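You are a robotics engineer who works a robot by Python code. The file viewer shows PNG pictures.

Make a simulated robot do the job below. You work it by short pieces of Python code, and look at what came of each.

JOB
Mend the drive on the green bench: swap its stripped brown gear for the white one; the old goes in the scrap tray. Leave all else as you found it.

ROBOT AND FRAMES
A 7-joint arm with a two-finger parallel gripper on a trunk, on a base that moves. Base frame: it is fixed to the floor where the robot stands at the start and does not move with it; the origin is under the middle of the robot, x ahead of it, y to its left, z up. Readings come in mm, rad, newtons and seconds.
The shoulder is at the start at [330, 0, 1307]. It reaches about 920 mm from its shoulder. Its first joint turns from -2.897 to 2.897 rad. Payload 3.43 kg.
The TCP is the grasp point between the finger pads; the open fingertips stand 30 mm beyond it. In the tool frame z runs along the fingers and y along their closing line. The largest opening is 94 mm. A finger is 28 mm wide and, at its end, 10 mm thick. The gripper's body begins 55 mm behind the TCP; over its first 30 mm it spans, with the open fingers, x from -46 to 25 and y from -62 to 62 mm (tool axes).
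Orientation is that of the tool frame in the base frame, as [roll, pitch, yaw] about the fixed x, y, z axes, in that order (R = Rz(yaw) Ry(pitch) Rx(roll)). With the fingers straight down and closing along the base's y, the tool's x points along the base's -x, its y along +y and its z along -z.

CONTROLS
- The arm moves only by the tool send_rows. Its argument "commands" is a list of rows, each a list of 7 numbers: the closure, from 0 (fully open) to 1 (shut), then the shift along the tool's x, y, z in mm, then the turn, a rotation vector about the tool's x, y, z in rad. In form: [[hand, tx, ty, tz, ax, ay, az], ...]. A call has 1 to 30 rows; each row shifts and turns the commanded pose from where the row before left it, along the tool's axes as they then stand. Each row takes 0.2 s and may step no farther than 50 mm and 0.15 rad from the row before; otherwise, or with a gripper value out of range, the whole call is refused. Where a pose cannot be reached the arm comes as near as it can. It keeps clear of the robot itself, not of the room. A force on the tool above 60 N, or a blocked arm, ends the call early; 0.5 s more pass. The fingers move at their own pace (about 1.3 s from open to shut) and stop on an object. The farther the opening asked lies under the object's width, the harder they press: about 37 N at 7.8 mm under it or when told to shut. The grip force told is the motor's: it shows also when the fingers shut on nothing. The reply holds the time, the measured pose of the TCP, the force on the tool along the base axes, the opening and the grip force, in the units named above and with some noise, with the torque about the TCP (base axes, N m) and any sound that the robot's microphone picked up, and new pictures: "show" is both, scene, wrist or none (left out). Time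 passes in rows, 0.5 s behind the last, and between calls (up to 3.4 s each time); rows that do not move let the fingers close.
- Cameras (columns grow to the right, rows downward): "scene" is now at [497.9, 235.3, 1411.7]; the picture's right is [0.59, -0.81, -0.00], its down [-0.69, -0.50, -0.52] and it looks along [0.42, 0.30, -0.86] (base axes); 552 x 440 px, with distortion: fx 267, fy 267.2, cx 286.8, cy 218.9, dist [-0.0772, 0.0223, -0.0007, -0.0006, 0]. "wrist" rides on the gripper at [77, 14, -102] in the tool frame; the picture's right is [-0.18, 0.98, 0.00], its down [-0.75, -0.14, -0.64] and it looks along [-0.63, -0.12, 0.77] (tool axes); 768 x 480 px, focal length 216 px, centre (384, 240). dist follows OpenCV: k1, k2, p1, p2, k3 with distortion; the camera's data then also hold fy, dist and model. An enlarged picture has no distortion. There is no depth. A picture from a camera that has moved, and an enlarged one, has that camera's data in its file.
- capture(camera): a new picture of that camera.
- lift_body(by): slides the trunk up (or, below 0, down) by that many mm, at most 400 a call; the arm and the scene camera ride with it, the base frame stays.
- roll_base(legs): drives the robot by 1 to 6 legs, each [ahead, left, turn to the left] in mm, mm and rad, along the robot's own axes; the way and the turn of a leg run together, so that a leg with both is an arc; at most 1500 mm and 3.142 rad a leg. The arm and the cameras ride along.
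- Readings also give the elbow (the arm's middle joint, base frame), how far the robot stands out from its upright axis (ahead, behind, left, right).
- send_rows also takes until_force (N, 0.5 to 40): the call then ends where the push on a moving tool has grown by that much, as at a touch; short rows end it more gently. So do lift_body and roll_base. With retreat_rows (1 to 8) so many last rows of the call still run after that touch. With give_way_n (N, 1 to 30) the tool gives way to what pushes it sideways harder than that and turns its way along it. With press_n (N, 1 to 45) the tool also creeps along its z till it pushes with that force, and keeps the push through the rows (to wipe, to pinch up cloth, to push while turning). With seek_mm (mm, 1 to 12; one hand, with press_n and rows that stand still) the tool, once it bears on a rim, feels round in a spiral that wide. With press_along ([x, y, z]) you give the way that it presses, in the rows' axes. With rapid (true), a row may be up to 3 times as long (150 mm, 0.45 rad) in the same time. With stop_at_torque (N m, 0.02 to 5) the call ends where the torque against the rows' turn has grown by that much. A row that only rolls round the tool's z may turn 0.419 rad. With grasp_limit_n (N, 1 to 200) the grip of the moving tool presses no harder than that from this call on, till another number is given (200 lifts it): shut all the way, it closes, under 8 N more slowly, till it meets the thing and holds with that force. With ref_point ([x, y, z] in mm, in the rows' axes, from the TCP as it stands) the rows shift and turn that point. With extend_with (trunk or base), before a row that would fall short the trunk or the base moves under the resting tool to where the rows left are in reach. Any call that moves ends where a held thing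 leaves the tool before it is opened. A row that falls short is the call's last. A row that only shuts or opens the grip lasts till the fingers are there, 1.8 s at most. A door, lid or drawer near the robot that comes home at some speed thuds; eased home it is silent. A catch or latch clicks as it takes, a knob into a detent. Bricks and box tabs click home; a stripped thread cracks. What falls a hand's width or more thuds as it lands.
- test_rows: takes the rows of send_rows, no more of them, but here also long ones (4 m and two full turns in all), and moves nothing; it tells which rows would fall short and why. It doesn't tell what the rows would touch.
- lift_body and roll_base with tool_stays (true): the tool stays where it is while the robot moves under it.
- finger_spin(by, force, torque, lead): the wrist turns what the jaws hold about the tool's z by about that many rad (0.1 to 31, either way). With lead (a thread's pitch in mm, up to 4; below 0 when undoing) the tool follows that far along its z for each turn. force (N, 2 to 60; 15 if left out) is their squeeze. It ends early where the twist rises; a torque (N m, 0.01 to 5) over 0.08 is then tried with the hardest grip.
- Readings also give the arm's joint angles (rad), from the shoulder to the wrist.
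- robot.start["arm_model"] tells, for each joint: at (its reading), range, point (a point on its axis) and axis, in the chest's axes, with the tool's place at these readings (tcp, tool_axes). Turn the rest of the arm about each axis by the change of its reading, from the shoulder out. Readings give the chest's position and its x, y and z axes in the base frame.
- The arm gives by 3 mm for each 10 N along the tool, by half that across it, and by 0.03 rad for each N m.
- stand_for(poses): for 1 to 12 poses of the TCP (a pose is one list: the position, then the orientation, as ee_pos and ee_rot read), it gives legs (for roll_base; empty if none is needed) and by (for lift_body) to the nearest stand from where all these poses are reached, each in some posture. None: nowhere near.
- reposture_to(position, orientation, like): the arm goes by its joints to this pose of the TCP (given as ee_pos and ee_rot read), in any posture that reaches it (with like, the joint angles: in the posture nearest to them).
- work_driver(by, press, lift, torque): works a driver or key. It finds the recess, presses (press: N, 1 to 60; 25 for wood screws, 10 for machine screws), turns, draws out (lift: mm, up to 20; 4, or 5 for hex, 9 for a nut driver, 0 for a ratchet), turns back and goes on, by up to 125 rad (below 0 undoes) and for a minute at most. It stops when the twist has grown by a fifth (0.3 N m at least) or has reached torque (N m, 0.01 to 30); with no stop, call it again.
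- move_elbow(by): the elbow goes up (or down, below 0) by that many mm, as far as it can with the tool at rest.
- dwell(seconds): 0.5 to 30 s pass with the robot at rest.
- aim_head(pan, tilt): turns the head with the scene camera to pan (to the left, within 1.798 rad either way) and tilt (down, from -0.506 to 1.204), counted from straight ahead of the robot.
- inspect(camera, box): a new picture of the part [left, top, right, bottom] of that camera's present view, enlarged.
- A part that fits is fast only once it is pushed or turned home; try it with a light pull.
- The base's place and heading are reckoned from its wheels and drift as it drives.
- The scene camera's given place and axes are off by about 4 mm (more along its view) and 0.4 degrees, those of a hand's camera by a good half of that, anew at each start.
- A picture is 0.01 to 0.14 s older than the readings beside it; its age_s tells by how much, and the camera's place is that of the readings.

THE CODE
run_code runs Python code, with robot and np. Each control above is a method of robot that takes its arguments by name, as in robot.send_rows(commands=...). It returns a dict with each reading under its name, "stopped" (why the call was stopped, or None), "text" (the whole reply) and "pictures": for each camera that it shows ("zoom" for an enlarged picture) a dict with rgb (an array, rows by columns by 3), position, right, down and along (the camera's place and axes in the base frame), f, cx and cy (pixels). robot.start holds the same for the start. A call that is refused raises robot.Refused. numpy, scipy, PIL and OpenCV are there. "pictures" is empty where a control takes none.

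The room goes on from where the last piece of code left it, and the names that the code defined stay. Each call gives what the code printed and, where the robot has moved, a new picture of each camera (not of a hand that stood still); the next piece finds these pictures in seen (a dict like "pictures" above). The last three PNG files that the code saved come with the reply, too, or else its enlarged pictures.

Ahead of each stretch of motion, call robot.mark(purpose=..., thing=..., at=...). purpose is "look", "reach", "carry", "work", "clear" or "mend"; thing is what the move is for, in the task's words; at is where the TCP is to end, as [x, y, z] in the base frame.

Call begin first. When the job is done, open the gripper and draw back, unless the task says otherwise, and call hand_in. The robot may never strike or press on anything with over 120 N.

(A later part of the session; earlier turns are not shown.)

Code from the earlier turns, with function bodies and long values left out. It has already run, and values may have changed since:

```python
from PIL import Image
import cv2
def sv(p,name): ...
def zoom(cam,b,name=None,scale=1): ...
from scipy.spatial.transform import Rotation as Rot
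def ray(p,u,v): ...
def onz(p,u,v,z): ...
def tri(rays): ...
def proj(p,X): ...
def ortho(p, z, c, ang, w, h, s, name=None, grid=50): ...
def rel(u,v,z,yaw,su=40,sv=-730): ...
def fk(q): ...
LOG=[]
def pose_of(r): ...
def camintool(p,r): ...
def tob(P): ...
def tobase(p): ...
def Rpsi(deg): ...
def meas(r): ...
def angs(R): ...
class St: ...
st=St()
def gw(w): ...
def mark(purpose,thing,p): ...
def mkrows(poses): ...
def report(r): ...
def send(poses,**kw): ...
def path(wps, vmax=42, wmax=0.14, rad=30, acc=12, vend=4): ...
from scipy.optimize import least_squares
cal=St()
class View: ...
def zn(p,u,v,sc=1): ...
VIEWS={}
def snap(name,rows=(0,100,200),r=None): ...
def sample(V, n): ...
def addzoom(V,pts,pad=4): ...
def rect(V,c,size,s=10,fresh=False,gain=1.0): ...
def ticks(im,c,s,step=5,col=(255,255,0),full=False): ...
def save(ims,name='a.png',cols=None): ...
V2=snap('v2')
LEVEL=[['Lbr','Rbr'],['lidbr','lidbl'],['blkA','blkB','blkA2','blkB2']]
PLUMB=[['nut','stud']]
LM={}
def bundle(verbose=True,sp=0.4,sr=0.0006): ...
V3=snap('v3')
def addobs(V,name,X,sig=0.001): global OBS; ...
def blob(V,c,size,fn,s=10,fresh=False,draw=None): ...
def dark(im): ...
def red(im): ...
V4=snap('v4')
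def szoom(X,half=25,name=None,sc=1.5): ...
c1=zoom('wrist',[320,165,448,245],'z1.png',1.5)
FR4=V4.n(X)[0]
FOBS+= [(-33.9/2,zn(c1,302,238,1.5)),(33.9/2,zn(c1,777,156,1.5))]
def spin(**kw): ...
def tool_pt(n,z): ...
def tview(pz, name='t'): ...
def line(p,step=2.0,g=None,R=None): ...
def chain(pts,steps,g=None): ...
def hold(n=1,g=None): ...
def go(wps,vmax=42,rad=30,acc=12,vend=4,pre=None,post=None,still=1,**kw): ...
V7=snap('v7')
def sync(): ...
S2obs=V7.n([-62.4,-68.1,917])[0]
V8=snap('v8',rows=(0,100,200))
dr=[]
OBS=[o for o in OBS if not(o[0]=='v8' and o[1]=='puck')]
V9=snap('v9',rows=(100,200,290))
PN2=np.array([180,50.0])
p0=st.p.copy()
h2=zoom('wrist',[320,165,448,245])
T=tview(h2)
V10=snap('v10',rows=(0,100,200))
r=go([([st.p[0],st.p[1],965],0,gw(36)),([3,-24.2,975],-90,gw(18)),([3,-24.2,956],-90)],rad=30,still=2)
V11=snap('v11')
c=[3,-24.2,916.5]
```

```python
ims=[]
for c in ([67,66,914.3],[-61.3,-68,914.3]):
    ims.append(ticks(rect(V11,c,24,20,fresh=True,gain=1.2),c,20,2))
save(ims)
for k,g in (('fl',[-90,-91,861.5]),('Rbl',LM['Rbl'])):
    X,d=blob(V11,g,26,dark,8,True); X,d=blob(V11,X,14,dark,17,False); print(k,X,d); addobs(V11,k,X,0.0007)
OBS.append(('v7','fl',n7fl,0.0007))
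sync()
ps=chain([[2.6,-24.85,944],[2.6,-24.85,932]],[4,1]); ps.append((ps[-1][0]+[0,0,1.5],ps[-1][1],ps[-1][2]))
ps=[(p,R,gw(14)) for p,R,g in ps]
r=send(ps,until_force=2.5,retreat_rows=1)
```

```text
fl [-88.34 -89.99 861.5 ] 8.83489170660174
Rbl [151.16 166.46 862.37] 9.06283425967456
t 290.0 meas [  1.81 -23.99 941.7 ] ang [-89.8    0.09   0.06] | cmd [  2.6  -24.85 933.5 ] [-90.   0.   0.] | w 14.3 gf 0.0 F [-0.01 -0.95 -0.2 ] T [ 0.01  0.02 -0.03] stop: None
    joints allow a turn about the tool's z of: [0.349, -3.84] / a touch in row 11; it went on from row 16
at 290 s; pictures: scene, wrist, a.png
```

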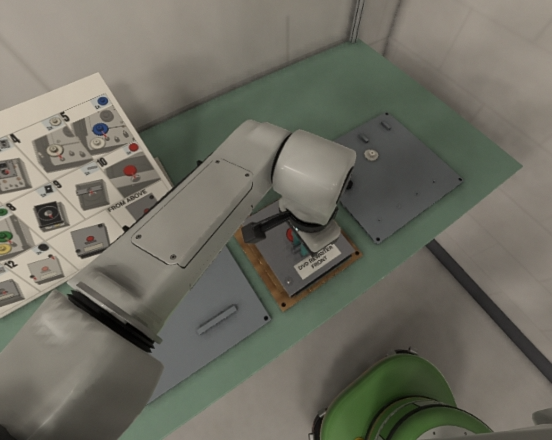

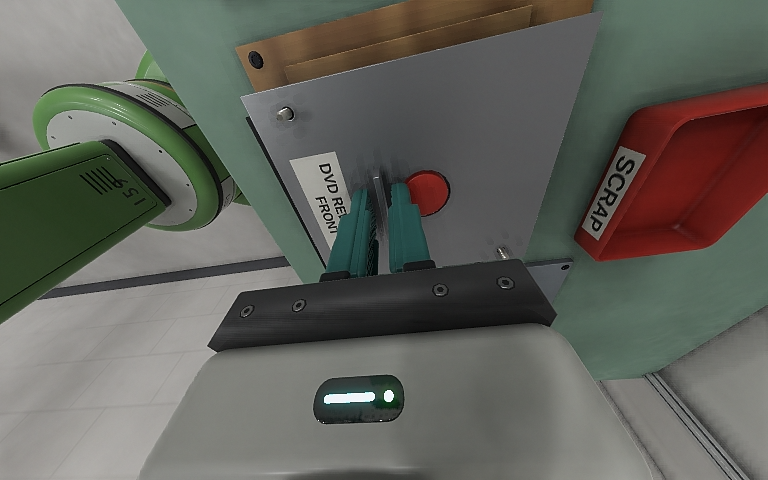

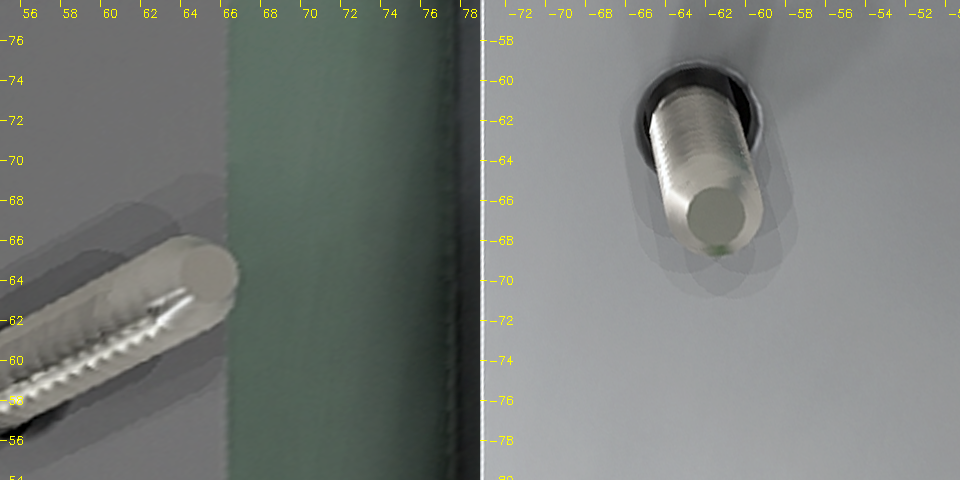

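```python
sync()
import inspect as _i
def bundle(verbose=True,sp=0.8,sr=0.0015):
    names=sorted({o[1] for o in OBS if sum(q[1]==o[1] for q in OBS)>1}); O=[o for o in OBS if o[1] in names]; vs=sorted({o[0] for o in O})
    for k in names:
        if k not in LM: LM[k]=tri([VIEWS[o[0]].ray(o[2]) for o in O if o[1]==k])[0]
    li={k:i for i,k in enumerate(names)};vi={k:i for i,k in enumerate(vs)}
    oi=np.array([li[o[1]] for o in O]);ov=np.array([vi[o[0]] for o in O]);on=np.array([o[2] for o in O]);os_=np.array([o[3] for o in O])[:,None]
    VP=np.array([VIEWS[v].p for v in vs]);VR=np.array([VIEWS[v].R for v in vs]); NP=9
    x0=np.r_[cal.t-cal.t0,Rot.from_matrix(cal.R@cal.R0.T).as_rotvec()*100,(cal.k-1)*100,cal.fx,getattr(cal,'dl',0.5),np.array([np.r_[VIEWS[v].dp,VIEWS[v].dr*100] for v in vs]).ravel(),np.array([LM[k] for k in names]).ravel()]
    def res(x,split=False):
        t=cal.t0+x[:3];C=Rot.from_rotvec(x[3:6]/100).as_matrix()@cal.R0;k=1+x[6]/100
        d=x[NP:NP+6*len(vs)].reshape(-1,6);L=x[NP+6*len(vs):].reshape(-1,3)
        R=Rot.from_rotvec(d[:,3:]/100).as_matrix()@VR;o=VP+d[:,:3]+R@t;CC=R@C
        c=np.einsum('ni,nij->nj',L[oi]-o[ov],CC[ov]); e=(c[:,:2]/c[:,2:]*k-on)/os_
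        fe=[]
        for y,n in FOBS:
            c=(np.array([x[7],y+np.sign(y)*x[8],30])-t)@C; fe+=list((c[:2]/c[2]*k-n)/0.0015)
        ce=[]
        for g in LEVEL:
            z=np.array([L[li[a],2] for a in g if a in li]); ce+=list((z-z.mean())/0.15) if len(z) else []
        for g in PLUMB:
            z=np.array([L[li[a],:2] for a in g if a in li]); ce+=list((z-z.mean(0)).ravel()/0.2) if len(z) else []
        if split: return e,np.array(fe),np.array(ce)
        return np.r_[e.ravel(),fe,ce,x[:3]/2.0,x[3:6]/0.4,x[6]/0.3,(x[7]-14)/1.0,d[:,:3].ravel()/sp,d[:,3:].ravel()/100/sr]
    s=least_squares(res,x0,loss='soft_l1',f_scale=2.0); x=s.x
    cal.t=cal.t0+x[:3];cal.R=Rot.from_rotvec(x[3:6]/100).as_matrix()@cal.R0;cal.k=1+x[6]/100;cal.fx=x[7];cal.dl=x[8]
    d=x[NP:NP+6*len(vs)].reshape(-1,6);L=x[NP+6*len(vs):].reshape(-1,3)
    for v,i in vi.items(): VIEWS[v].dp=d[i,:3].copy();VIEWS[v].dr=d[i,3:]/100
    for k,i in li.items(): LM[k]=L[i].copy()
    cov=np.linalg.pinv(s.jac.T@s.jac); sd=np.sqrt(np.diag(cov))
    e,fe,ce=res(x,True)
    print('cam t',cal.t,'+-',sd[:3],'rot deg',np.degrees(x[3:6]/100),'k %.4f'%cal.k,'fx %.2f dl %.2f'%(cal.fx,cal.dl),'rms',np.sqrt((e**2).mean()).round(2),'fing',fe)
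    for o,ee in zip(O,e):
        if np.abs(ee).max()>3: print('  big',o[0],o[1],ee)
    if verbose:
        for v,i in vi.items(): print(' ',v,d[i,:3],np.degrees(d[i,3:]/100))
        for k,i in li.items(): print(' ',k,L[i],'+-',sd[NP+6*len(vs):].reshape(-1,3)[i])
addobs(V11,'stud',[65.4,64.3,914.3],0.0012); addobs(V11,'stud2',[-61.4,-66.8,914.3],0.001)
OBS.append(('v7','stud2',S2obs,0.0015)); OBS.append(('v7','bl',n7bl,0.0007)); OBS.append(('v4','fr',FR4,0.002))
LEVEL+= [['stud','stud2'],['br','fl','bl','fr']]
dr=[]
for k in ('br','Rbr'):
    X,d=blob(V10,LM[k],26,dark,8); X,d=blob(V10,X,14,dark,17,False,dr); print(k,X,d); addobs(V10,k,X,0.0012)
c=LM['stud']; dr.append(ticks(rect(V10,c,12,20),c,20,2))
f1=zoom('wrist',[320,165,448,245],'z1.png',1.5)
save(dr); bundle()
```

```text
br [ 96.   101.22 860.57] 9.024836829802734
Rbr [427.25 168.49 862.37] 8.647397911076549
cam t [  77.11   15.15 -101.98] +- [0.56 0.3  0.96] rot deg [ 0.29 -0.02 -0.13] k 1.0021 fx 13.87 dl 0.87 rms 0.62 fing [-0.37 -0.31 -0.47  0.51  0.1  -0.32 -0.07 -0.05  0.37  0.18]
  v1 [-0.25  1.21  0.31] [-0.04  0.05 -0.09]
  v10 [-0.59 -0.72 -0.31] [-0.   -0.03  0.04]
  v11 [-0.04  0.34  1.55] [-0.07  0.11  0.02]
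  v2 [-0.57  0.54  0.43] [-0.07 -0.01 -0.03]
  v3 [ 0.19 -0.59  0.38] [-0.   -0.07  0.02]
  v4 [ 0.22  0.41 -0.83] [ 0.03  0.02 -0.03]
  v5 [ 0.8  -0.88 -0.38] [ 0.15 -0.02  0.07]
  v6 [-0.05 -0.32 -0.07] [-0.01 -0.01  0.03]
  v7 [ 0.26  0.77 -0.16] [ 0.05 -0.02 -0.01]
  v8 [ 0.05 -0.65 -0.6 ] [-0.03 -0.01  0.  ]
  Lbr [-131.07  111.95  865.89] +- [0.63 0.61 1.15]
  Lfr [-130.37  -93.08  865.88] +- [0.61 0.64 1.16]
  Rbl [151.15 168.02 865.91] +- [0.68 0.65 1.16]
  Rbr [426.06 168.25 865.88] +- [1.5  1.07 1.16]
  Rfl [151.96 -92.63 865.86] +- [0.57 0.73 1.16]
  blkA [311.89 120.79 873.8 ] +- [1.13 0.83 1.33]
  blkA2 [312.17 150.44 873.84] +- [1.16 0.93 1.33]
  blkB [391.95 121.25 873.79] +- [1.55 0.98 1.33]
  blkB2 [392.62 150.79 873.83] +- [1.57 1.06 1.33]
  br [ 94.81 100.06 863.71] +- [0.34 0.39 1.15]
  fl [-88.93 -90.91 863.6 ] +- [0.56 0.58 1.16]
  lidbl [-73.75  87.52 906.6 ] +- [0.69 0.55 1.22]
  lidbr [ 78.63  87.63 906.59] +- [0.35 0.45 1.21]
  nut [ 66.7   66.04 920.3 ] +- [0.33 0.36 1.09]
  puck [  2.44   4.53 908.15] +- [0.4  0.41 1.16]
  stud [ 66.7   66.21 917.62] +- [0.32 0.35 1.05]
  stud2 [-61.31 -66.92 917.74] +- [0.51 0.52 1.06]
  white [289.48  83.69 876.37] +- [1.01 0.67 1.32]
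at 290 s; pictures: z1.png, a.png
```

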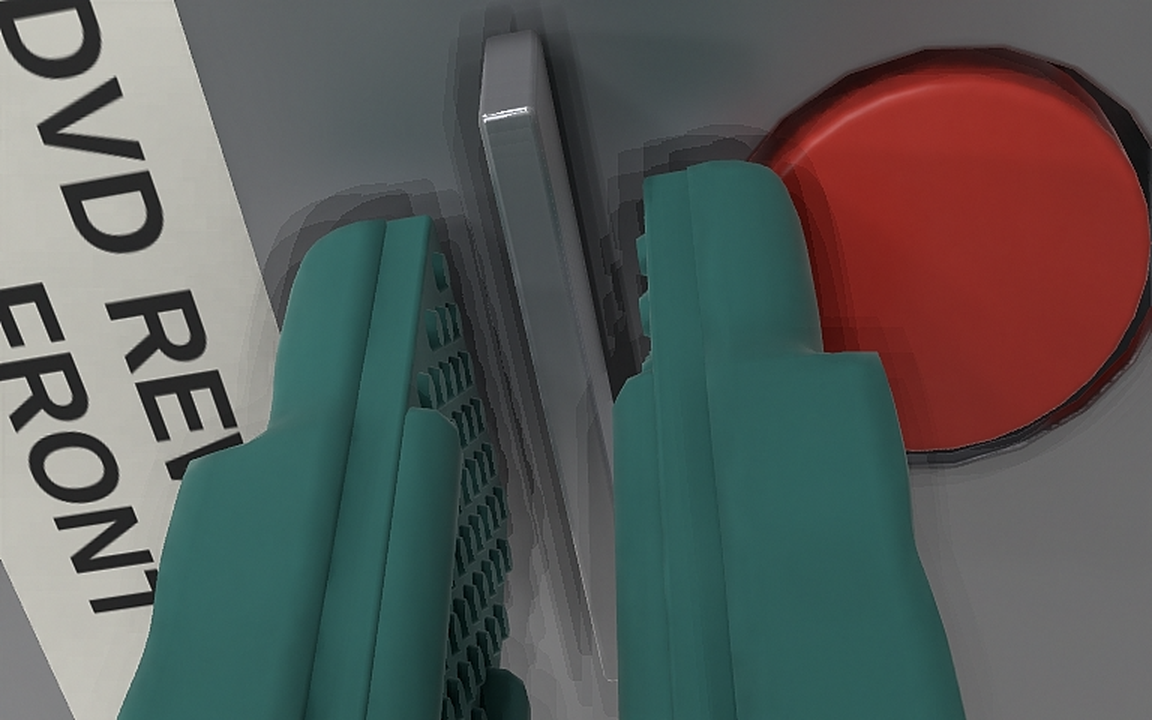

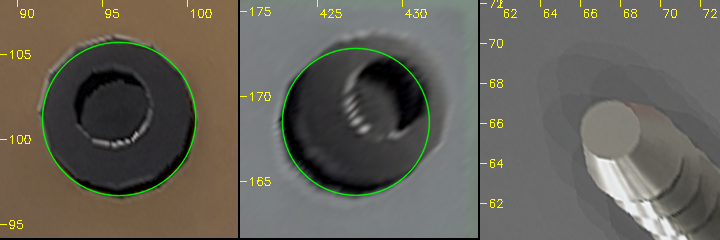

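```python
def now(name='cur'):
    p,R=meas(st.r); return View(name,p,R,st.r['width'])
V=now(); V.z=[f1]
e=V.onz(zn(f1,505,116,1.5),920); print('handle left end',e)
sync()
tg=np.array([e[0]+25,e[1],939.8]); print(tg)
mark('reach','lid',tg)
r=send([(tg,st.R,st.g),(tg,st.R,1.0)],grasp_limit_n=200)
V12=snap('v12',rows=(0,100,200))
```

```text
handle left end [-22.24 -23.99 920.  ]
[  2.76 -23.99 939.8 ]
t 290.9 meas [  3.31 -26.09 939.7 ] ang [-89.8    0.09   0.06] | cmd [  2.76 -23.99 939.8 ] [-90.   0.   0.] | w 3.4 gf 36.5 F [ 1.36 -0.04  1.7 ] T [0.02 0.06 0.01] stop: None
    joints allow a turn about the tool's z of: [0.349, -3.84]
at 291 s; pictures: scene, wrist, 287_zoom.png, 288_zoom.png, 289_zoom.png
```

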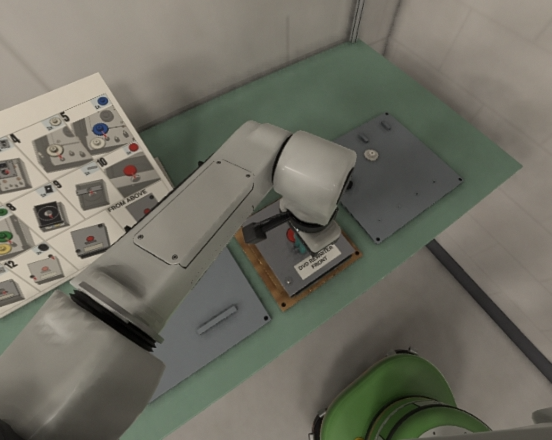

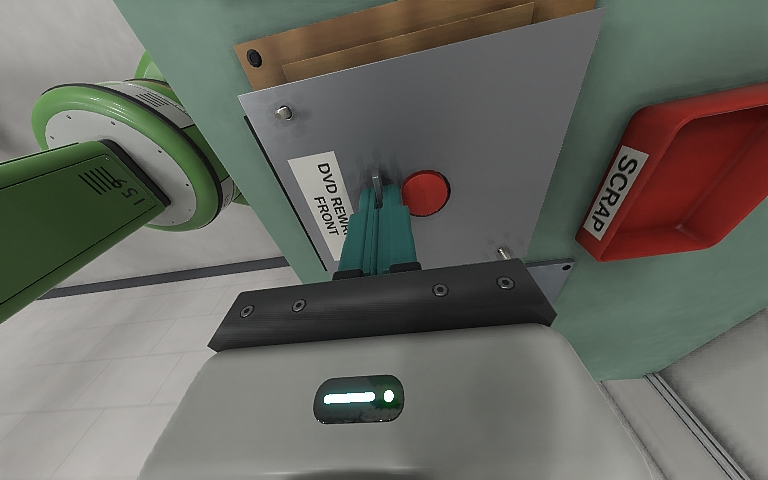

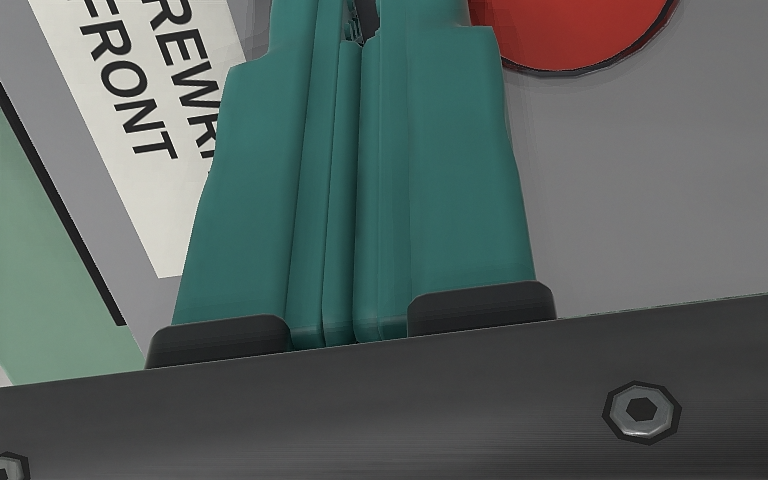

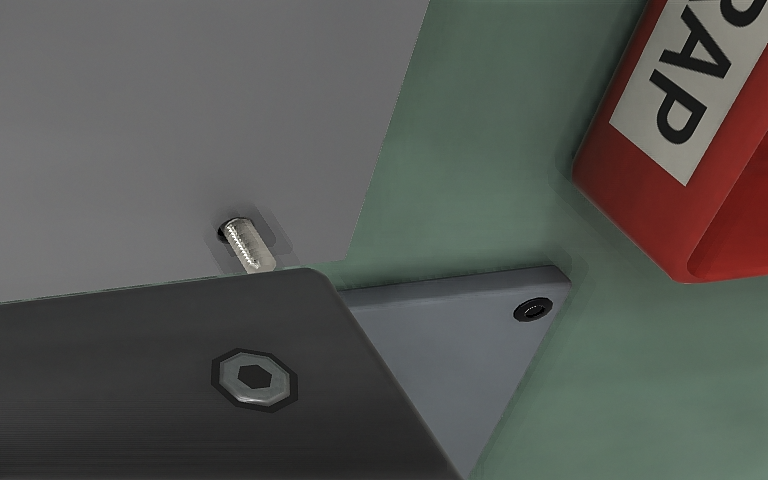

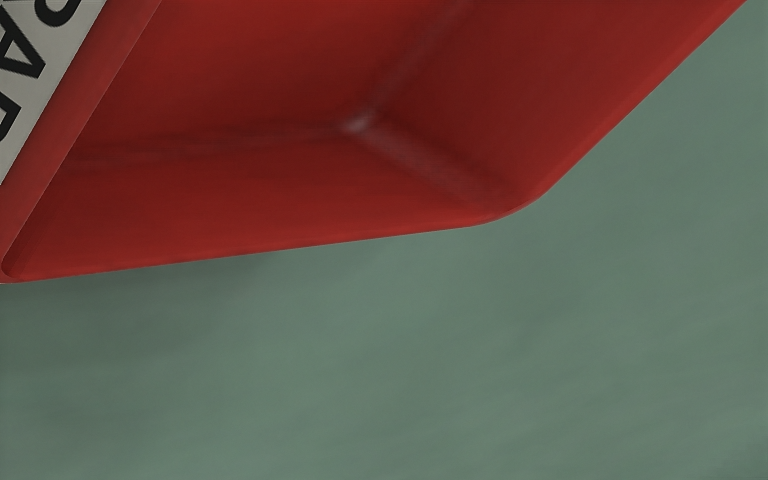

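```python
def locate(V,keys,fresh=True,show=None,sig=0.0007):
    # hand's true offset from its reading, from the dark screws in view
    ob=[]
    for k in keys:
        q=V.px(LM[k])[0]
        if not(6<q[0]<762 and 8<q[1]<470): continue
        b=blob(V,LM[k],22,dark,8,fresh)
        if b is None: continue
        b=blob(V,b[0],14,dark,17,False,show)
        if b is None or abs(b[1]-8.85)>0.45: print('skip',k,b); continue
        addobs(V,k,b[0],sig); ob.append(k)
    return pnp(V)
def pnp(V):
    O=[o for o in OBS if o[0]==V.name and o[1] in LM]
    def res(x):
        V.dp=x[:3];V.dr=x[3:]/100
        return np.r_[np.concatenate([(V.n(LM[o[1]])[0]-o[2])/o[3] for o in O]),x[:3]/1.0,x[3:]/100/0.001]
    s=least_squares(res,np.zeros(6)); e=res(s.x)
    print(V.name,[o[1] for o in O],'true',V.tool()[0],'dp',V.dp,'dr',np.degrees(V.dr),'res',e[:-6]); return V.tool()[0]
dr=[]
locate(V12,['fl','Rbl'],show=dr)
c=LM['stud2']; dr.append(ticks(rect(V12,c,12,20,True),c,20,2)); save(dr)
print(V11.tool()[0])
for v in VIEWS.values(): print(v.name,v.p,v.tool()[0])
```

```text
v12 ['fl', 'Rbl'] true [  2.9  -25.12 939.79] dp [-0.4   0.97  0.09] dr [ 0.01 -0.   -0.01] res [ 0.08 -0.09  0.02  0.1 ]
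[  2.12 -23.56 956.25]
v1 [ 144.28   78.71 1044.7 ] [ 144.03   79.92 1045.01]
v2 [ 64.35  71.31 989.8 ] [ 63.78  71.85 990.23]
v3 [ 66.46  65.78 958.1 ] [ 66.65  65.19 958.48]
v4 [ 65.23  65.57 941.5 ] [ 65.45  65.98 940.67]
v5 [180.08 120.77 916.3 ] [180.87 119.89 915.92]
v6 [180.07 119.82 899.1 ] [180.02 119.5  899.03]
v7 [-66.53 -73.05 960.6 ] [-66.27 -72.29 960.44]
v8 [-60.97 -67.03 940.3 ] [-60.92 -67.68 939.7 ]
v9 [-62.13 -65.79 947.8 ] [-62.13 -65.79 947.8 ]
v10 [180.91  48.37 899.1 ] [180.33  47.65 898.79]
v11 [  2.16 -23.9  954.7 ] [  2.12 -23.56 956.25]
v12 [  3.31 -26.09 939.7 ] [  2.9  -25.12 939.79]
at 291 s; pictures: a.png
```

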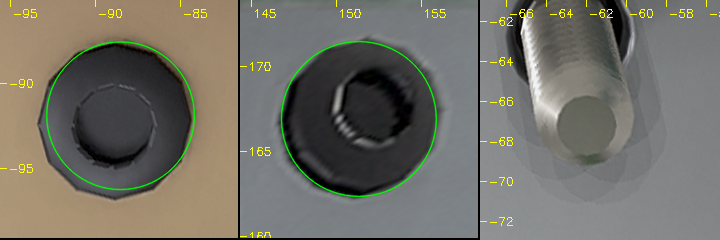

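```python
from scipy import ndimage as ni
def circ(V,c,d,tol=1.2,s=20,fresh=False,show=None,arc=None,fixr=False,iters=2,sgn=0):
    c=np.array(c,float); size=d+2*tol+5
    if fresh: addzoom(V,[c+[a*size/2,b*size/2,0] for a in(-1,1) for b in(-1,1)])
    c0=c.copy(); im=rect(V,c0,size,s); H,W=im.shape[:2]
    valid=ni.binary_erosion(im.sum(2)>0,iterations=4)
    f=np.sqrt(ni.gaussian_filter(im.astype(float),(1.5,1.5,0))+1); r=d/2
    an=np.radians(np.arange(0,360,3.0) if arc is None else np.arange(arc[0],arc[1],2.0))
    for it in range(iters+1):
        t=tol if it==0 else min(tol,0.5); rr=np.arange(r-t,r+t,0.5/s)
        x=(c[0]-c0[0]+np.outer(np.cos(an),rr))*s+W/2-0.5; y=H/2-0.5-(c[1]-c0[1]+np.outer(np.sin(an),rr))*s
        pr=np.stack([ni.map_coordinates(f[...,k],[y,x],order=1,mode='nearest') for k in range(3)],-1)
        gg=np.gradient(pr,axis=1); g=np.linalg.norm(gg,axis=2)
        if sgn: g=g*(np.sign(gg.sum(2))==sgn)
        g=g*ni.map_coordinates(valid.astype(float),[y,x],order=0)
        j=g.argmax(1); w=g.max(1); ok=w>0.15*np.median(w[w>0]) if (w>0).any() else w>0
        if ok.sum()<10: return None
        P=np.stack([c[0]+np.cos(an)*rr[j],c[1]+np.sin(an)*rr[j]],1)[ok]
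        sol=least_squares(lambda q:np.r_[np.linalg.norm(P-q[:2],axis=1)-q[2],(q[2]-d/2)*(30 if fixr else 0.01)],[c[0],c[1],r],loss='cauchy',f_scale=0.1)
        c[:2]=sol.x[:2]; r=sol.x[2]
    e=np.abs(np.linalg.norm(P-c[:2],axis=1)-r); q=(e<0.2).sum()/len(an)
    if show is not None:
        o=(255*(im/255.)**0.7).astype(np.uint8)
        cv2.circle(o,(int(((c[0]-c0[0])*s+W/2-0.5)*16),int((H/2-0.5-(c[1]-c0[1])*s)*16)),int(r*s*16),(0,255,0),1,cv2.LINE_AA,4); show.append(ticks(o,c0,s,2 if size<25 else 5))
    return c,2*r,q
LM.setdefault('bl',np.array([-89.5,99.8,863.7])); LM.setdefault('fr',np.array([95.3,-90.8,863.7]))
SCREWS=['br','fl','bl','fr','Lbr','Lfr','Rbl','Rfl','Rbr']
dr=[]
for o in list(OBS):
    if o[1] in SCREWS and not(o[0]=='v1' and o[1]=='Rbl'):
        V=VIEWS[o[0]]; g=V.onz(o[2],LM[o[1]][2]); b=circ(V,g,8.8,tol=0.9,s=12,show=dr,sgn=1)
        print(o[0],o[1],b[0]-g,round(b[1],2),round(b[2],2))
        if b[2]>0.6: addobs(V,o[1],b[0],0.0007)
save(dr,cols=7); bundle()
```

```text
v1 br [-0.01  0.    0.  ] 8.8 0.94
v1 Lbr [-0.1  -0.17  0.  ] 8.94 0.99
v1 Rbr [-0.   -0.04  0.  ] 8.98 0.91
v2 br [-0.02 -0.01  0.  ] 8.89 0.86
v2 Lbr [ 0.05 -0.12  0.  ] 9.12 0.92
v2 Rbr [0.14 0.   0.  ] 9.23 0.68
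v3 Rbl [-0.08 -0.01  0.  ] 9.07 0.88
v4 br [-0.01  0.01  0.  ] 8.88 1.0
v4 Rfl [0.04 0.08 0.  ] 9.19 0.82
v3 Rfl [ 0.04 -0.03  0.  ] 9.07 0.89
v5 br [ 0.07 -0.02  0.  ] 9.04 0.94
v5 Rbr [-0.08 -0.05  0.  ] 8.78 0.65
v6 br [ 0.04 -0.02  0.  ] 9.04 0.89
v6 Rbr [0.05 0.08 0.  ] 8.88 0.67
v7 Lbr [-0.02  0.    0.  ] 9.01 0.78
v8 Lbr [ 0.04 -0.04  0.  ] 9.24 0.79
v7 Lfr [-0.04 -0.04  0.  ] 8.84 1.0
v8 Lfr [0.16 0.12 0.  ] 9.14 0.85
v11 fl [-0.2  -0.11  0.  ] 9.02 0.96
v11 Rbl [ 0.08 -0.05  0.  ] 9.21 0.78
v7 fl [-0.07 -0.09  0.  ] 8.86 1.0
v7 bl [-0.06 -0.02  0.  ] 9.04 0.88
v4 fr [0.   0.77 0.  ] 9.15 0.92
v10 br [-0.01 -0.03  0.  ] 9.14 0.91
v10 Rbr [0.1 0.2 0. ] 8.99 0.7
v12 fl [-0.34 -0.32  0.  ] 8.99 0.97
v12 Rbl [ 0.08 -0.05  0.  ] 9.36 0.7
cam t [  77.24   15.11 -102.03] +- [0.54 0.3  0.95] rot deg [ 0.27 -0.07 -0.15] k 1.0018 fx 13.86 dl 0.89 rms 0.61 fing [-0.41 -0.31 -0.51  0.53  0.13 -0.35 -0.13 -0.04  0.36  0.2 ]
  v1 [-0.22  1.13  0.21] [-0.04  0.04 -0.09]
  v10 [-0.54 -0.74 -0.38] [-0.   -0.03  0.04]
  v11 [0.05 0.15 1.5 ] [-0.08  0.12  0.04]
  v12 [-0.19  0.86 -0.15] [ 0.02 -0.    0.  ]
  v2 [-0.5   0.46  0.44] [-0.08 -0.   -0.02]
  v3 [ 0.25 -0.74  0.4 ] [ 0.   -0.08  0.01]
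  v4 [ 0.23  0.37 -0.68] [ 0.02  0.01 -0.03]
  v5 [ 0.75 -0.89 -0.34] [ 0.17 -0.03  0.06]
  v6 [-0.07 -0.3  -0.05] [-0.01 -0.01  0.02]
  v7 [ 0.28  0.57 -0.17] [ 0.04 -0.02 -0.01]
  v8 [-0.01 -0.86 -0.43] [-0.04 -0.01  0.  ]
  Lbr [-131.13  111.68  866.1 ] +- [0.6  0.59 1.15]
  Lfr [-130.39  -93.29  866.08] +- [0.58 0.61 1.16]
  Rbl [151.16 167.93 866.12] +- [0.66 0.63 1.15]
  Rbr [425.92 168.24 866.08] +- [1.47 1.06 1.15]
  Rfl [152.08 -92.74 866.06] +- [0.57 0.72 1.15]
  blkA [311.89 120.82 873.87] +- [1.12 0.83 1.33]
  blkA2 [312.18 150.49 873.9 ] +- [1.15 0.92 1.33]
  blkB [391.93 121.31 873.85] +- [1.53 0.97 1.33]
  blkB2 [392.62 150.86 873.89] +- [1.56 1.06 1.33]
  br [ 94.8  100.01 863.85] +- [0.34 0.38 1.14]
  fl [-89.   -91.18 863.77] +- [0.52 0.55 1.15]
  lidbl [-73.85  87.44 906.65] +- [0.69 0.54 1.22]
  lidbr [ 78.63  87.58 906.65] +- [0.35 0.45 1.21]
  nut [ 66.72  65.93 920.48] +- [0.33 0.35 1.08]
  puck [  2.49   4.4  908.25] +- [0.39 0.39 1.15]
  stud [ 66.71  66.09 917.8 ] +- [0.32 0.34 1.04]
  stud2 [-61.26 -67.08 917.9 ] +- [0.49 0.49 1.06]
  white [289.42  83.67 876.49] +- [1.01 0.67 1.32]
at 291 s; pictures: a.png
```

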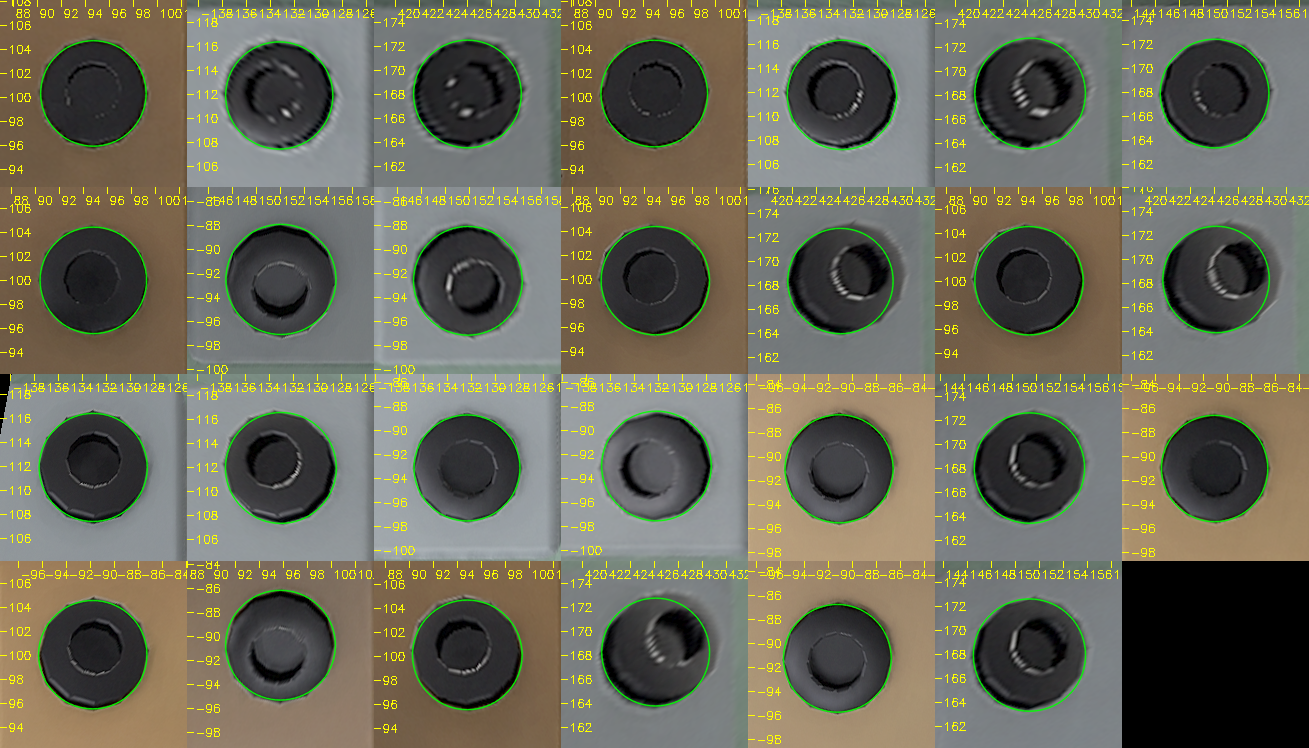

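```python
st.p=V12.tool()[0].copy(); LID_GRIP=st.p.copy(); print(LID_GRIP)
c=[-300,20,875]
save([ticks(rect(V,c,(420,260),2.5,gain=1.2),c,2.5,20) for V in (V9,V2)],cols=1)
PL=np.array([-380,-20.0])
ps=path([(st.p+[0,0,45],),([*PL,985],),([*PL,915],)],rad=15)
print(len(ps)); print(robot.test_rows(commands=mkrows(ps))['text'])
```

```text
[  3.11 -25.22 939.55]
16
every row is in reach
at 291 s; pictures: scene, wrist, a.png
```

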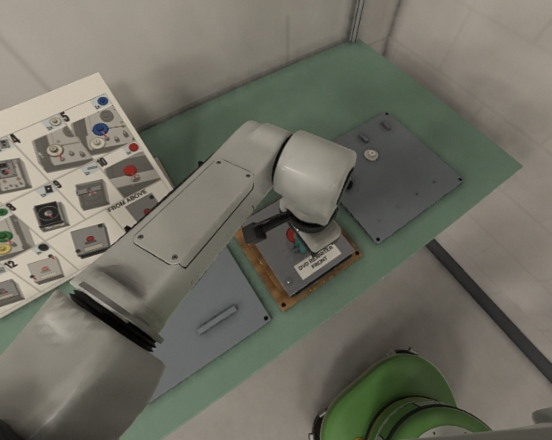

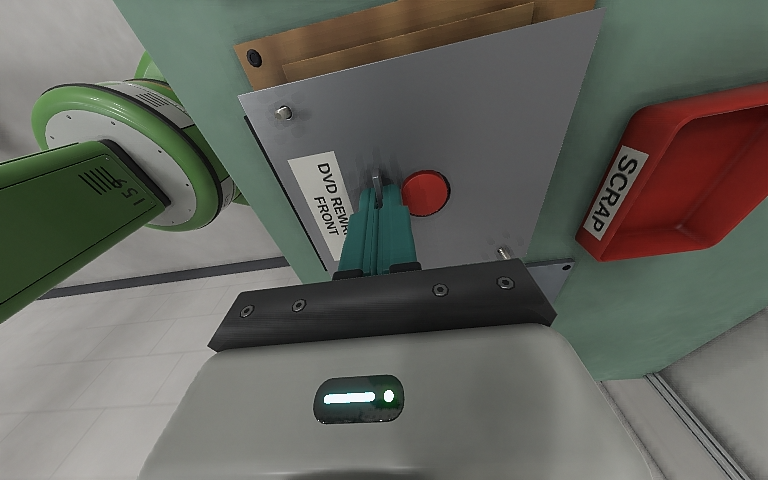

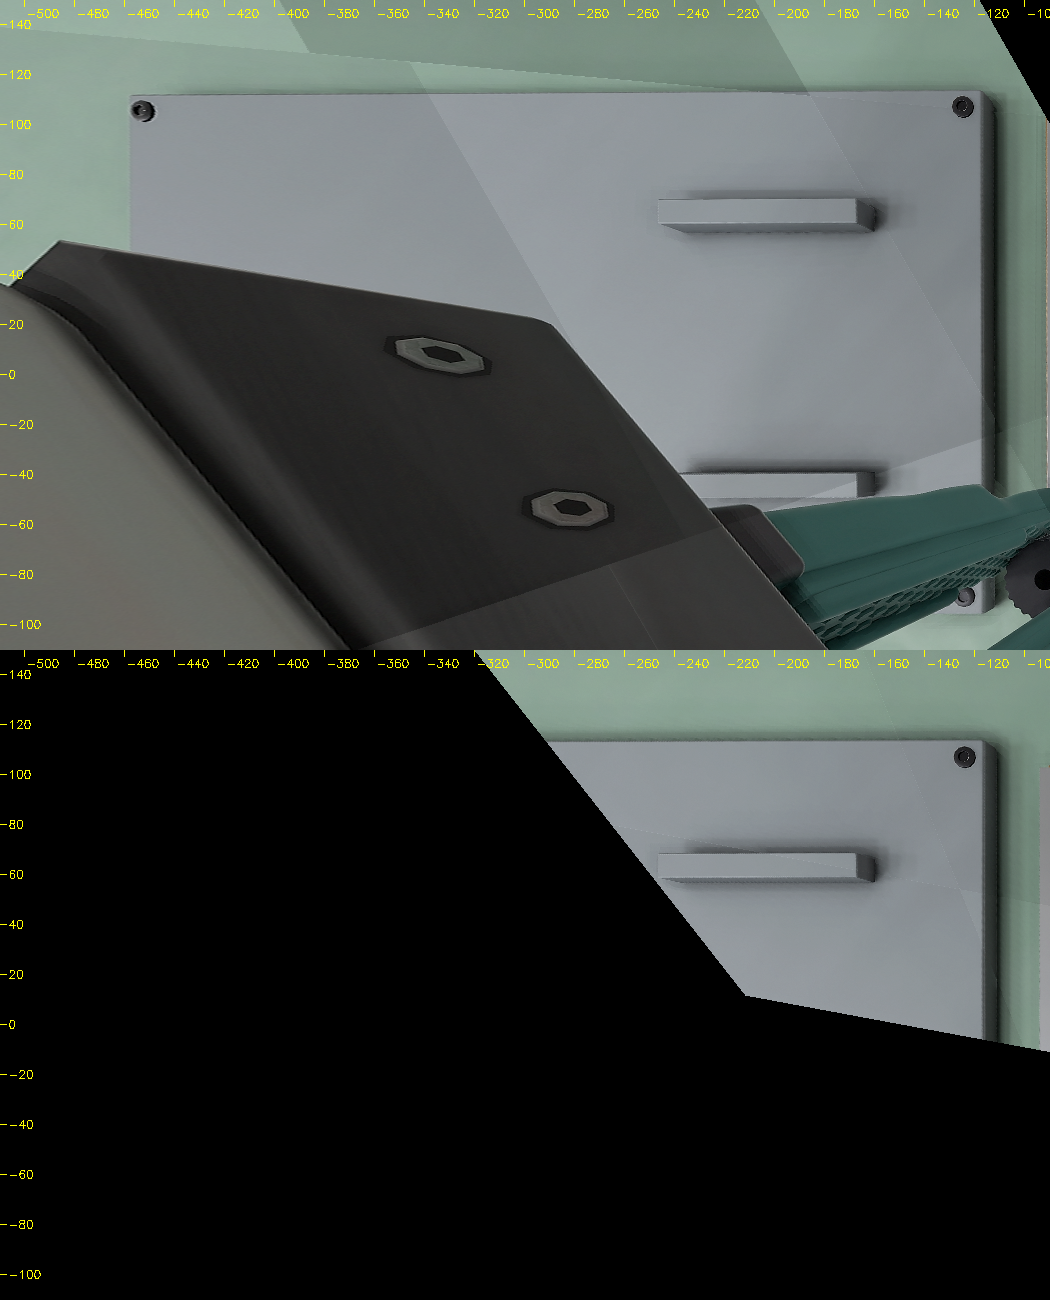

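```python
def send(poses,**kw):
    rows=mkrows(poses); p0=st.p.copy()
    r=robot.send_rows(commands=rows,**kw); st.r=r
    st.g=poses[-1][2]; st.R=poses[-1][1].copy(); m=meas(r)[0]
    if r['stopped'] or 'a touch in row' in r['text']:
        # nearest point on the commanded line
        P=[p0]+[q[0] for q in poses]; best=None
        for a,b in zip(P[:-1],P[1:]):
            d=b-a; f=np.clip((m-a)@d/(d@d+1e-12),0,1); x=a+f*d
            if best is None or np.linalg.norm(x-m)<np.linalg.norm(best-m): best=x
        st.p=best
    elif any(k in kw for k in ('press_n','give_way_n')): st.p=m.copy()
    else: st.p=poses[-1][0].copy()
    LOG.append((st.p.copy(),st.R.copy(),r)); report(r); return r
def snap(name,rows=(0,100,200),cols=(0,150,300,450,600),w=0.25):
    p,R=meas(st.r); V=View(name,st.p*(1-w)+p*w,R,st.r['width']); VIEWS[name]=V; V.cmd=st.p.copy()
    for y in rows:
        for x in cols: V.z.append(zoom('wrist',[x,y,x+168,y+105]))
    return V
def quiet(): Image.new('RGB',(4,4)).save('n.png')
mark('carry','lid',[*PL,905])
r=send(chain([st.p+[0,0,6],st.p+[0,0,30]],[2,5]),until_force=15)
V13=snap('v13'); quiet()
```

```text
t 293.2 meas [  3.08 -23.68 970.4 ] ang [-89.8   -0.03   0.06] | cmd [  3.11 -25.22 969.55] [-90.   0.   0.] | w 3.3 gf 36.5 F [-0.32  0.   -1.5 ] T [-0.02 -0.   -0.02] stop: None
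    joints allow a turn about the tool's z of: [0.0, -3.84]
at 293 s; pictures: scene, wrist
```

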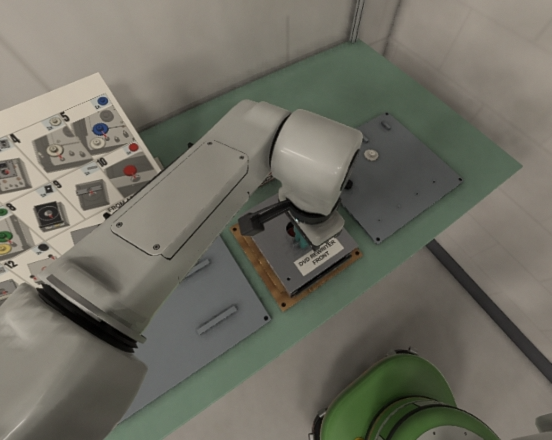

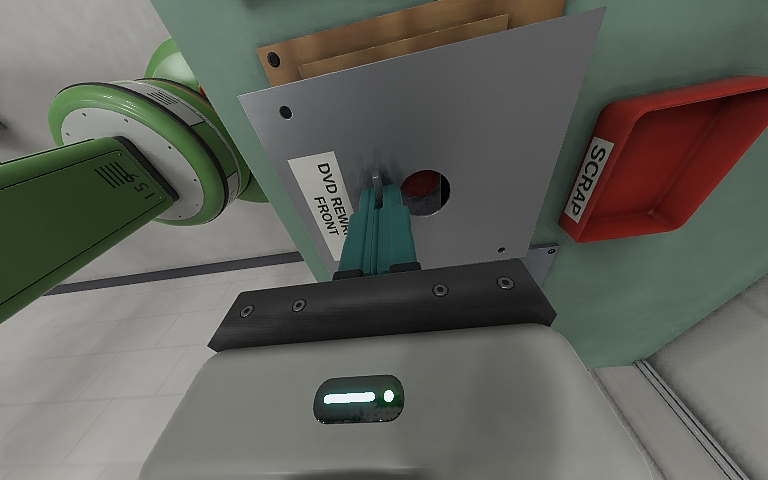

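```python
r=go([([st.p[0]-20,st.p[1],982],),([*PL,975],),([*PL,917],)],rad=25,vmax=38,still=0)
print(r['joint angles'],tob(r['elbow']))
r=send(line([*PL,896],1.5),until_force=3)
```

```text
t 296.7 meas [-381.88  -19.34  917.6 ] ang [-89.8   -0.03   0.11] | cmd [-380.  -20.  917.] [-90.   0.   0.] | w 3.3 gf 37.2 F [-1.1   1.12 -2.5 ] T [-0.02 -0.02  0.  ] stop: None
    joints allow a turn about the tool's z of: [1.047, -4.887]
[-1.695, 1.386, 1.864, 1.398, -1.426, -1.251, 1.824] [-329.31 -328.46 1231.3 ]
t 298.1 meas [-380.96  -19.44  914.2 ] ang [-89.8   -0.03   0.06] | cmd [-380.   -20.   914.2] [-90.   0.   0.] | w 3.3 gf 36.9 F [-0.32  0.   -1.6 ] T [-0.02  0.02 -0.02] stop: stopped in row 5: the force on the tool changed by as much as was asked; the commanded pose now lies on the row's line, as far along as the tool got
    joints allow a turn about the tool's z of: [1.047, -5.411] / stopped in row 5: the force on the tool changed by as much as was asked; the commanded pose now lies on the row's line, as far along as the tool got
at 298 s; pictures: scene, wrist
```

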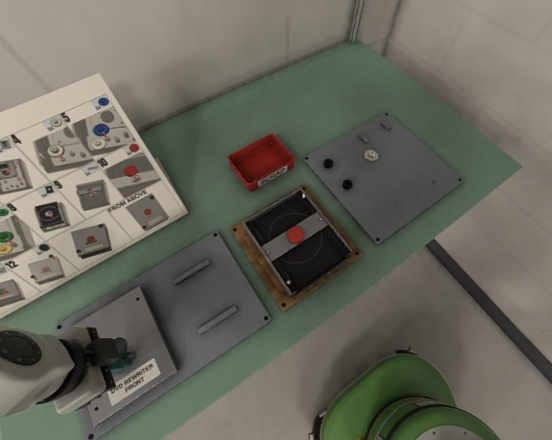

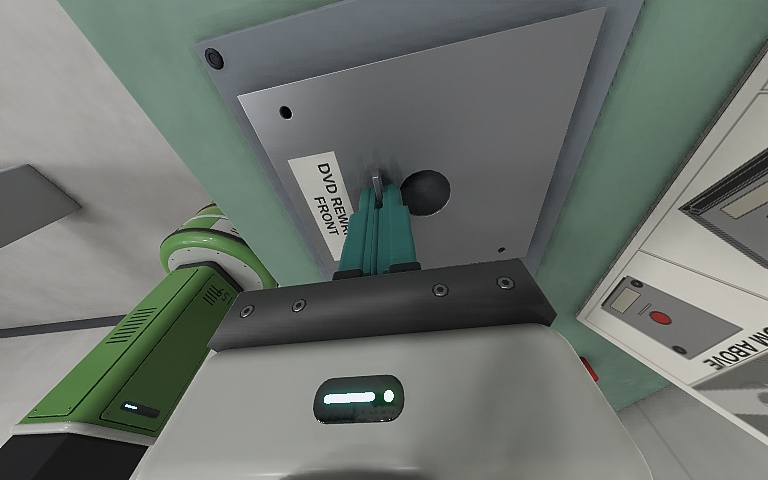

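```python
o,d=V4.ray(zn(c1,318,68,1.5)); X=LM['lidbr']; t=(X[:2]-o[:2])@d[:2]/(d[:2]@d[:2]); print('skirt bottom',o+t*d)
sz1=szoom([0,5,900],62,'z0.png',2)
sz2=szoom([-340,0,880],70,'z1.png',2)
```

```text
skirt bottom [ 78.73  88.35 895.13]
at 298 s; pictures: z0.png, z1.png
```

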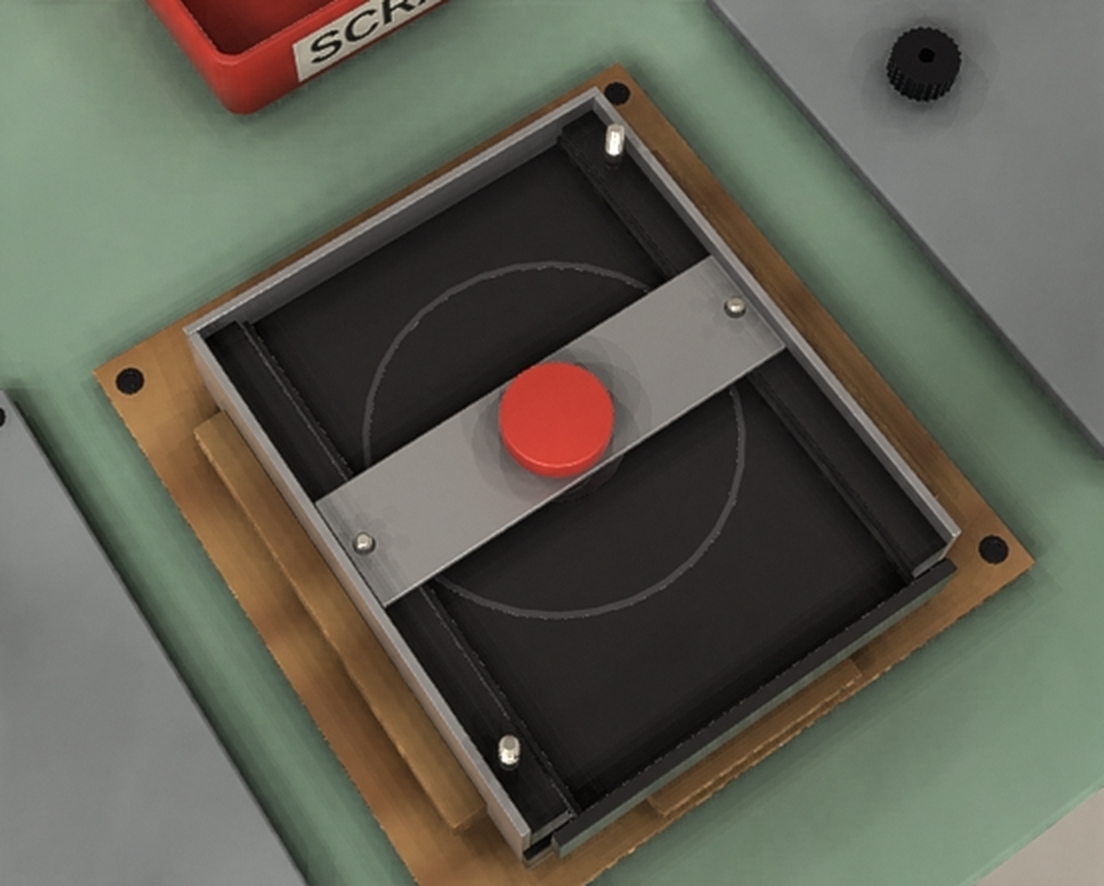

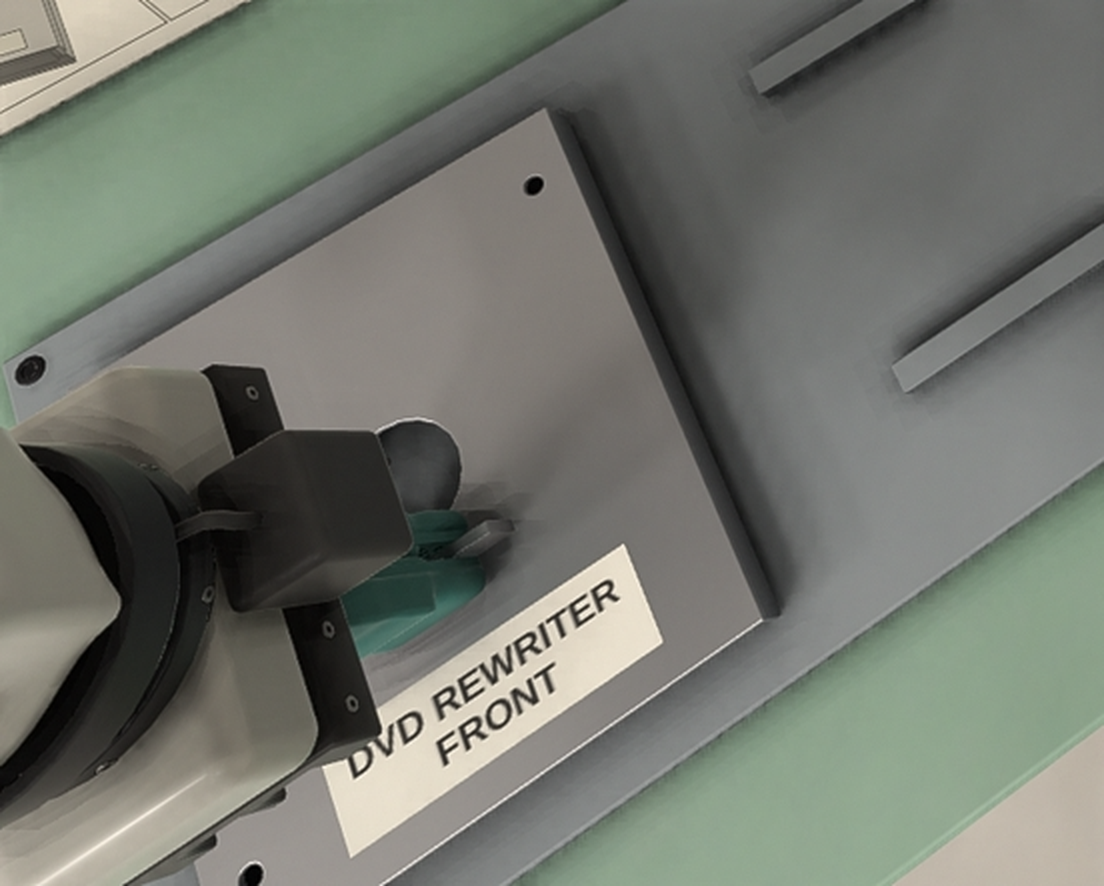

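```python
r=send(line(st.p+[0,0,-2.6],0.9)+[(st.p+[0,0,-2.6],st.R,st.g)]*2)
V14=snap('v14',rows=(0,100,200)); quiet()
```

```text
t 299.2 meas [-380.68  -19.54  914.2 ] ang [-89.8    0.09   0.06] | cmd [-380.   -20.   911.6] [-90.   0.   0.] | w 3.3 gf 37.1 F [0.13 0.06 5.1 ] T [-0.09 -0.23 -0.12] stop: None
    mean force: [-0.56, -0.81, 5.32] / joints allow a turn about the tool's z of: [1.047, -5.411]
at 299 s; pictures: scene, wrist
```

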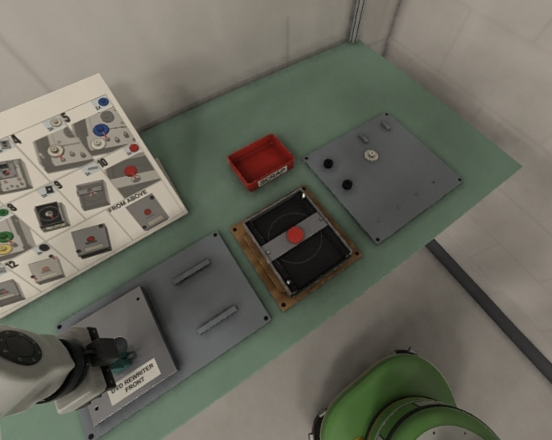

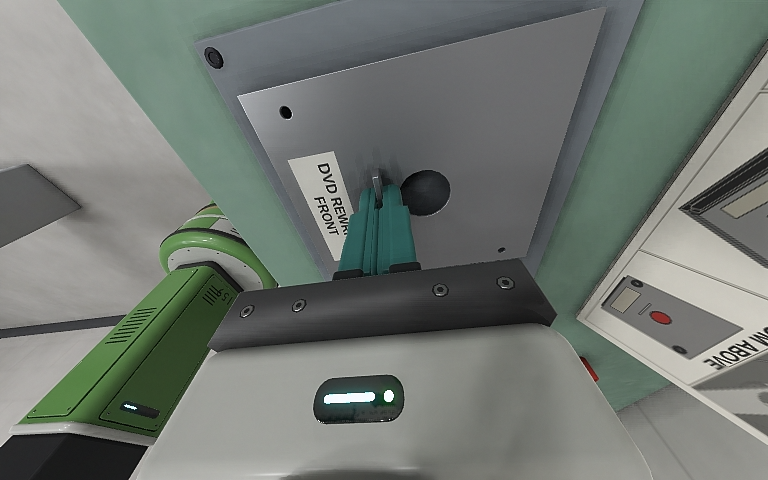

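```python
mark('clear','lid',[*PL,960])
LID_PARK=st.p+[0,0,2.3]
r=send([(LID_PARK,st.R,st.g),(LID_PARK,st.R,gw(20))])
V15=snap('v15',rows=(0,100,200))
mark('reach','red clamp',[2.5,4.4,933])
r=go([([*PL,975],),([2.5,4.4,985],-90,gw(44)),([2.5,4.4,958],)],rad=30,still=1)
print(r['joint angles'],tob(r['elbow']))
V16=snap('v16')
c=[2.5,0,901]; save(ticks(rect(V16,c,(190,200),5,gain=1.5),c,5,10))
```

```text
t 300.3 meas [-380.8   -19.28  913.8 ] ang [-90.03   0.15   0.29] | cmd [-380.   -20.   913.9] [-90.   0.   0.] | w 20.3 gf 0.0 F [ 0.44 -0.26 -0.5 ] T [ 0.02  0.02 -0.01] stop: None
    joints allow a turn about the tool's z of: [1.047, -5.411]
t 303.7 meas [  2.46   2.54 956.5 ] ang [-90.03   0.03   0.29] | cmd [  2.5   4.4 958. ] [-90.   0.   0.] | w 44.5 gf 0.1 F [0.04 0.41 0.1 ] T [0.01 0.02 0.04] stop: None
    joints allow a turn about the tool's z of: [1.047, -3.84]
[-1.196, 1.312, 1.852, 2.129, -1.199, -1.482, 0.593] [-285.1  -155.97 1206.  ]
at 304 s; pictures: scene, wrist, a.png
```

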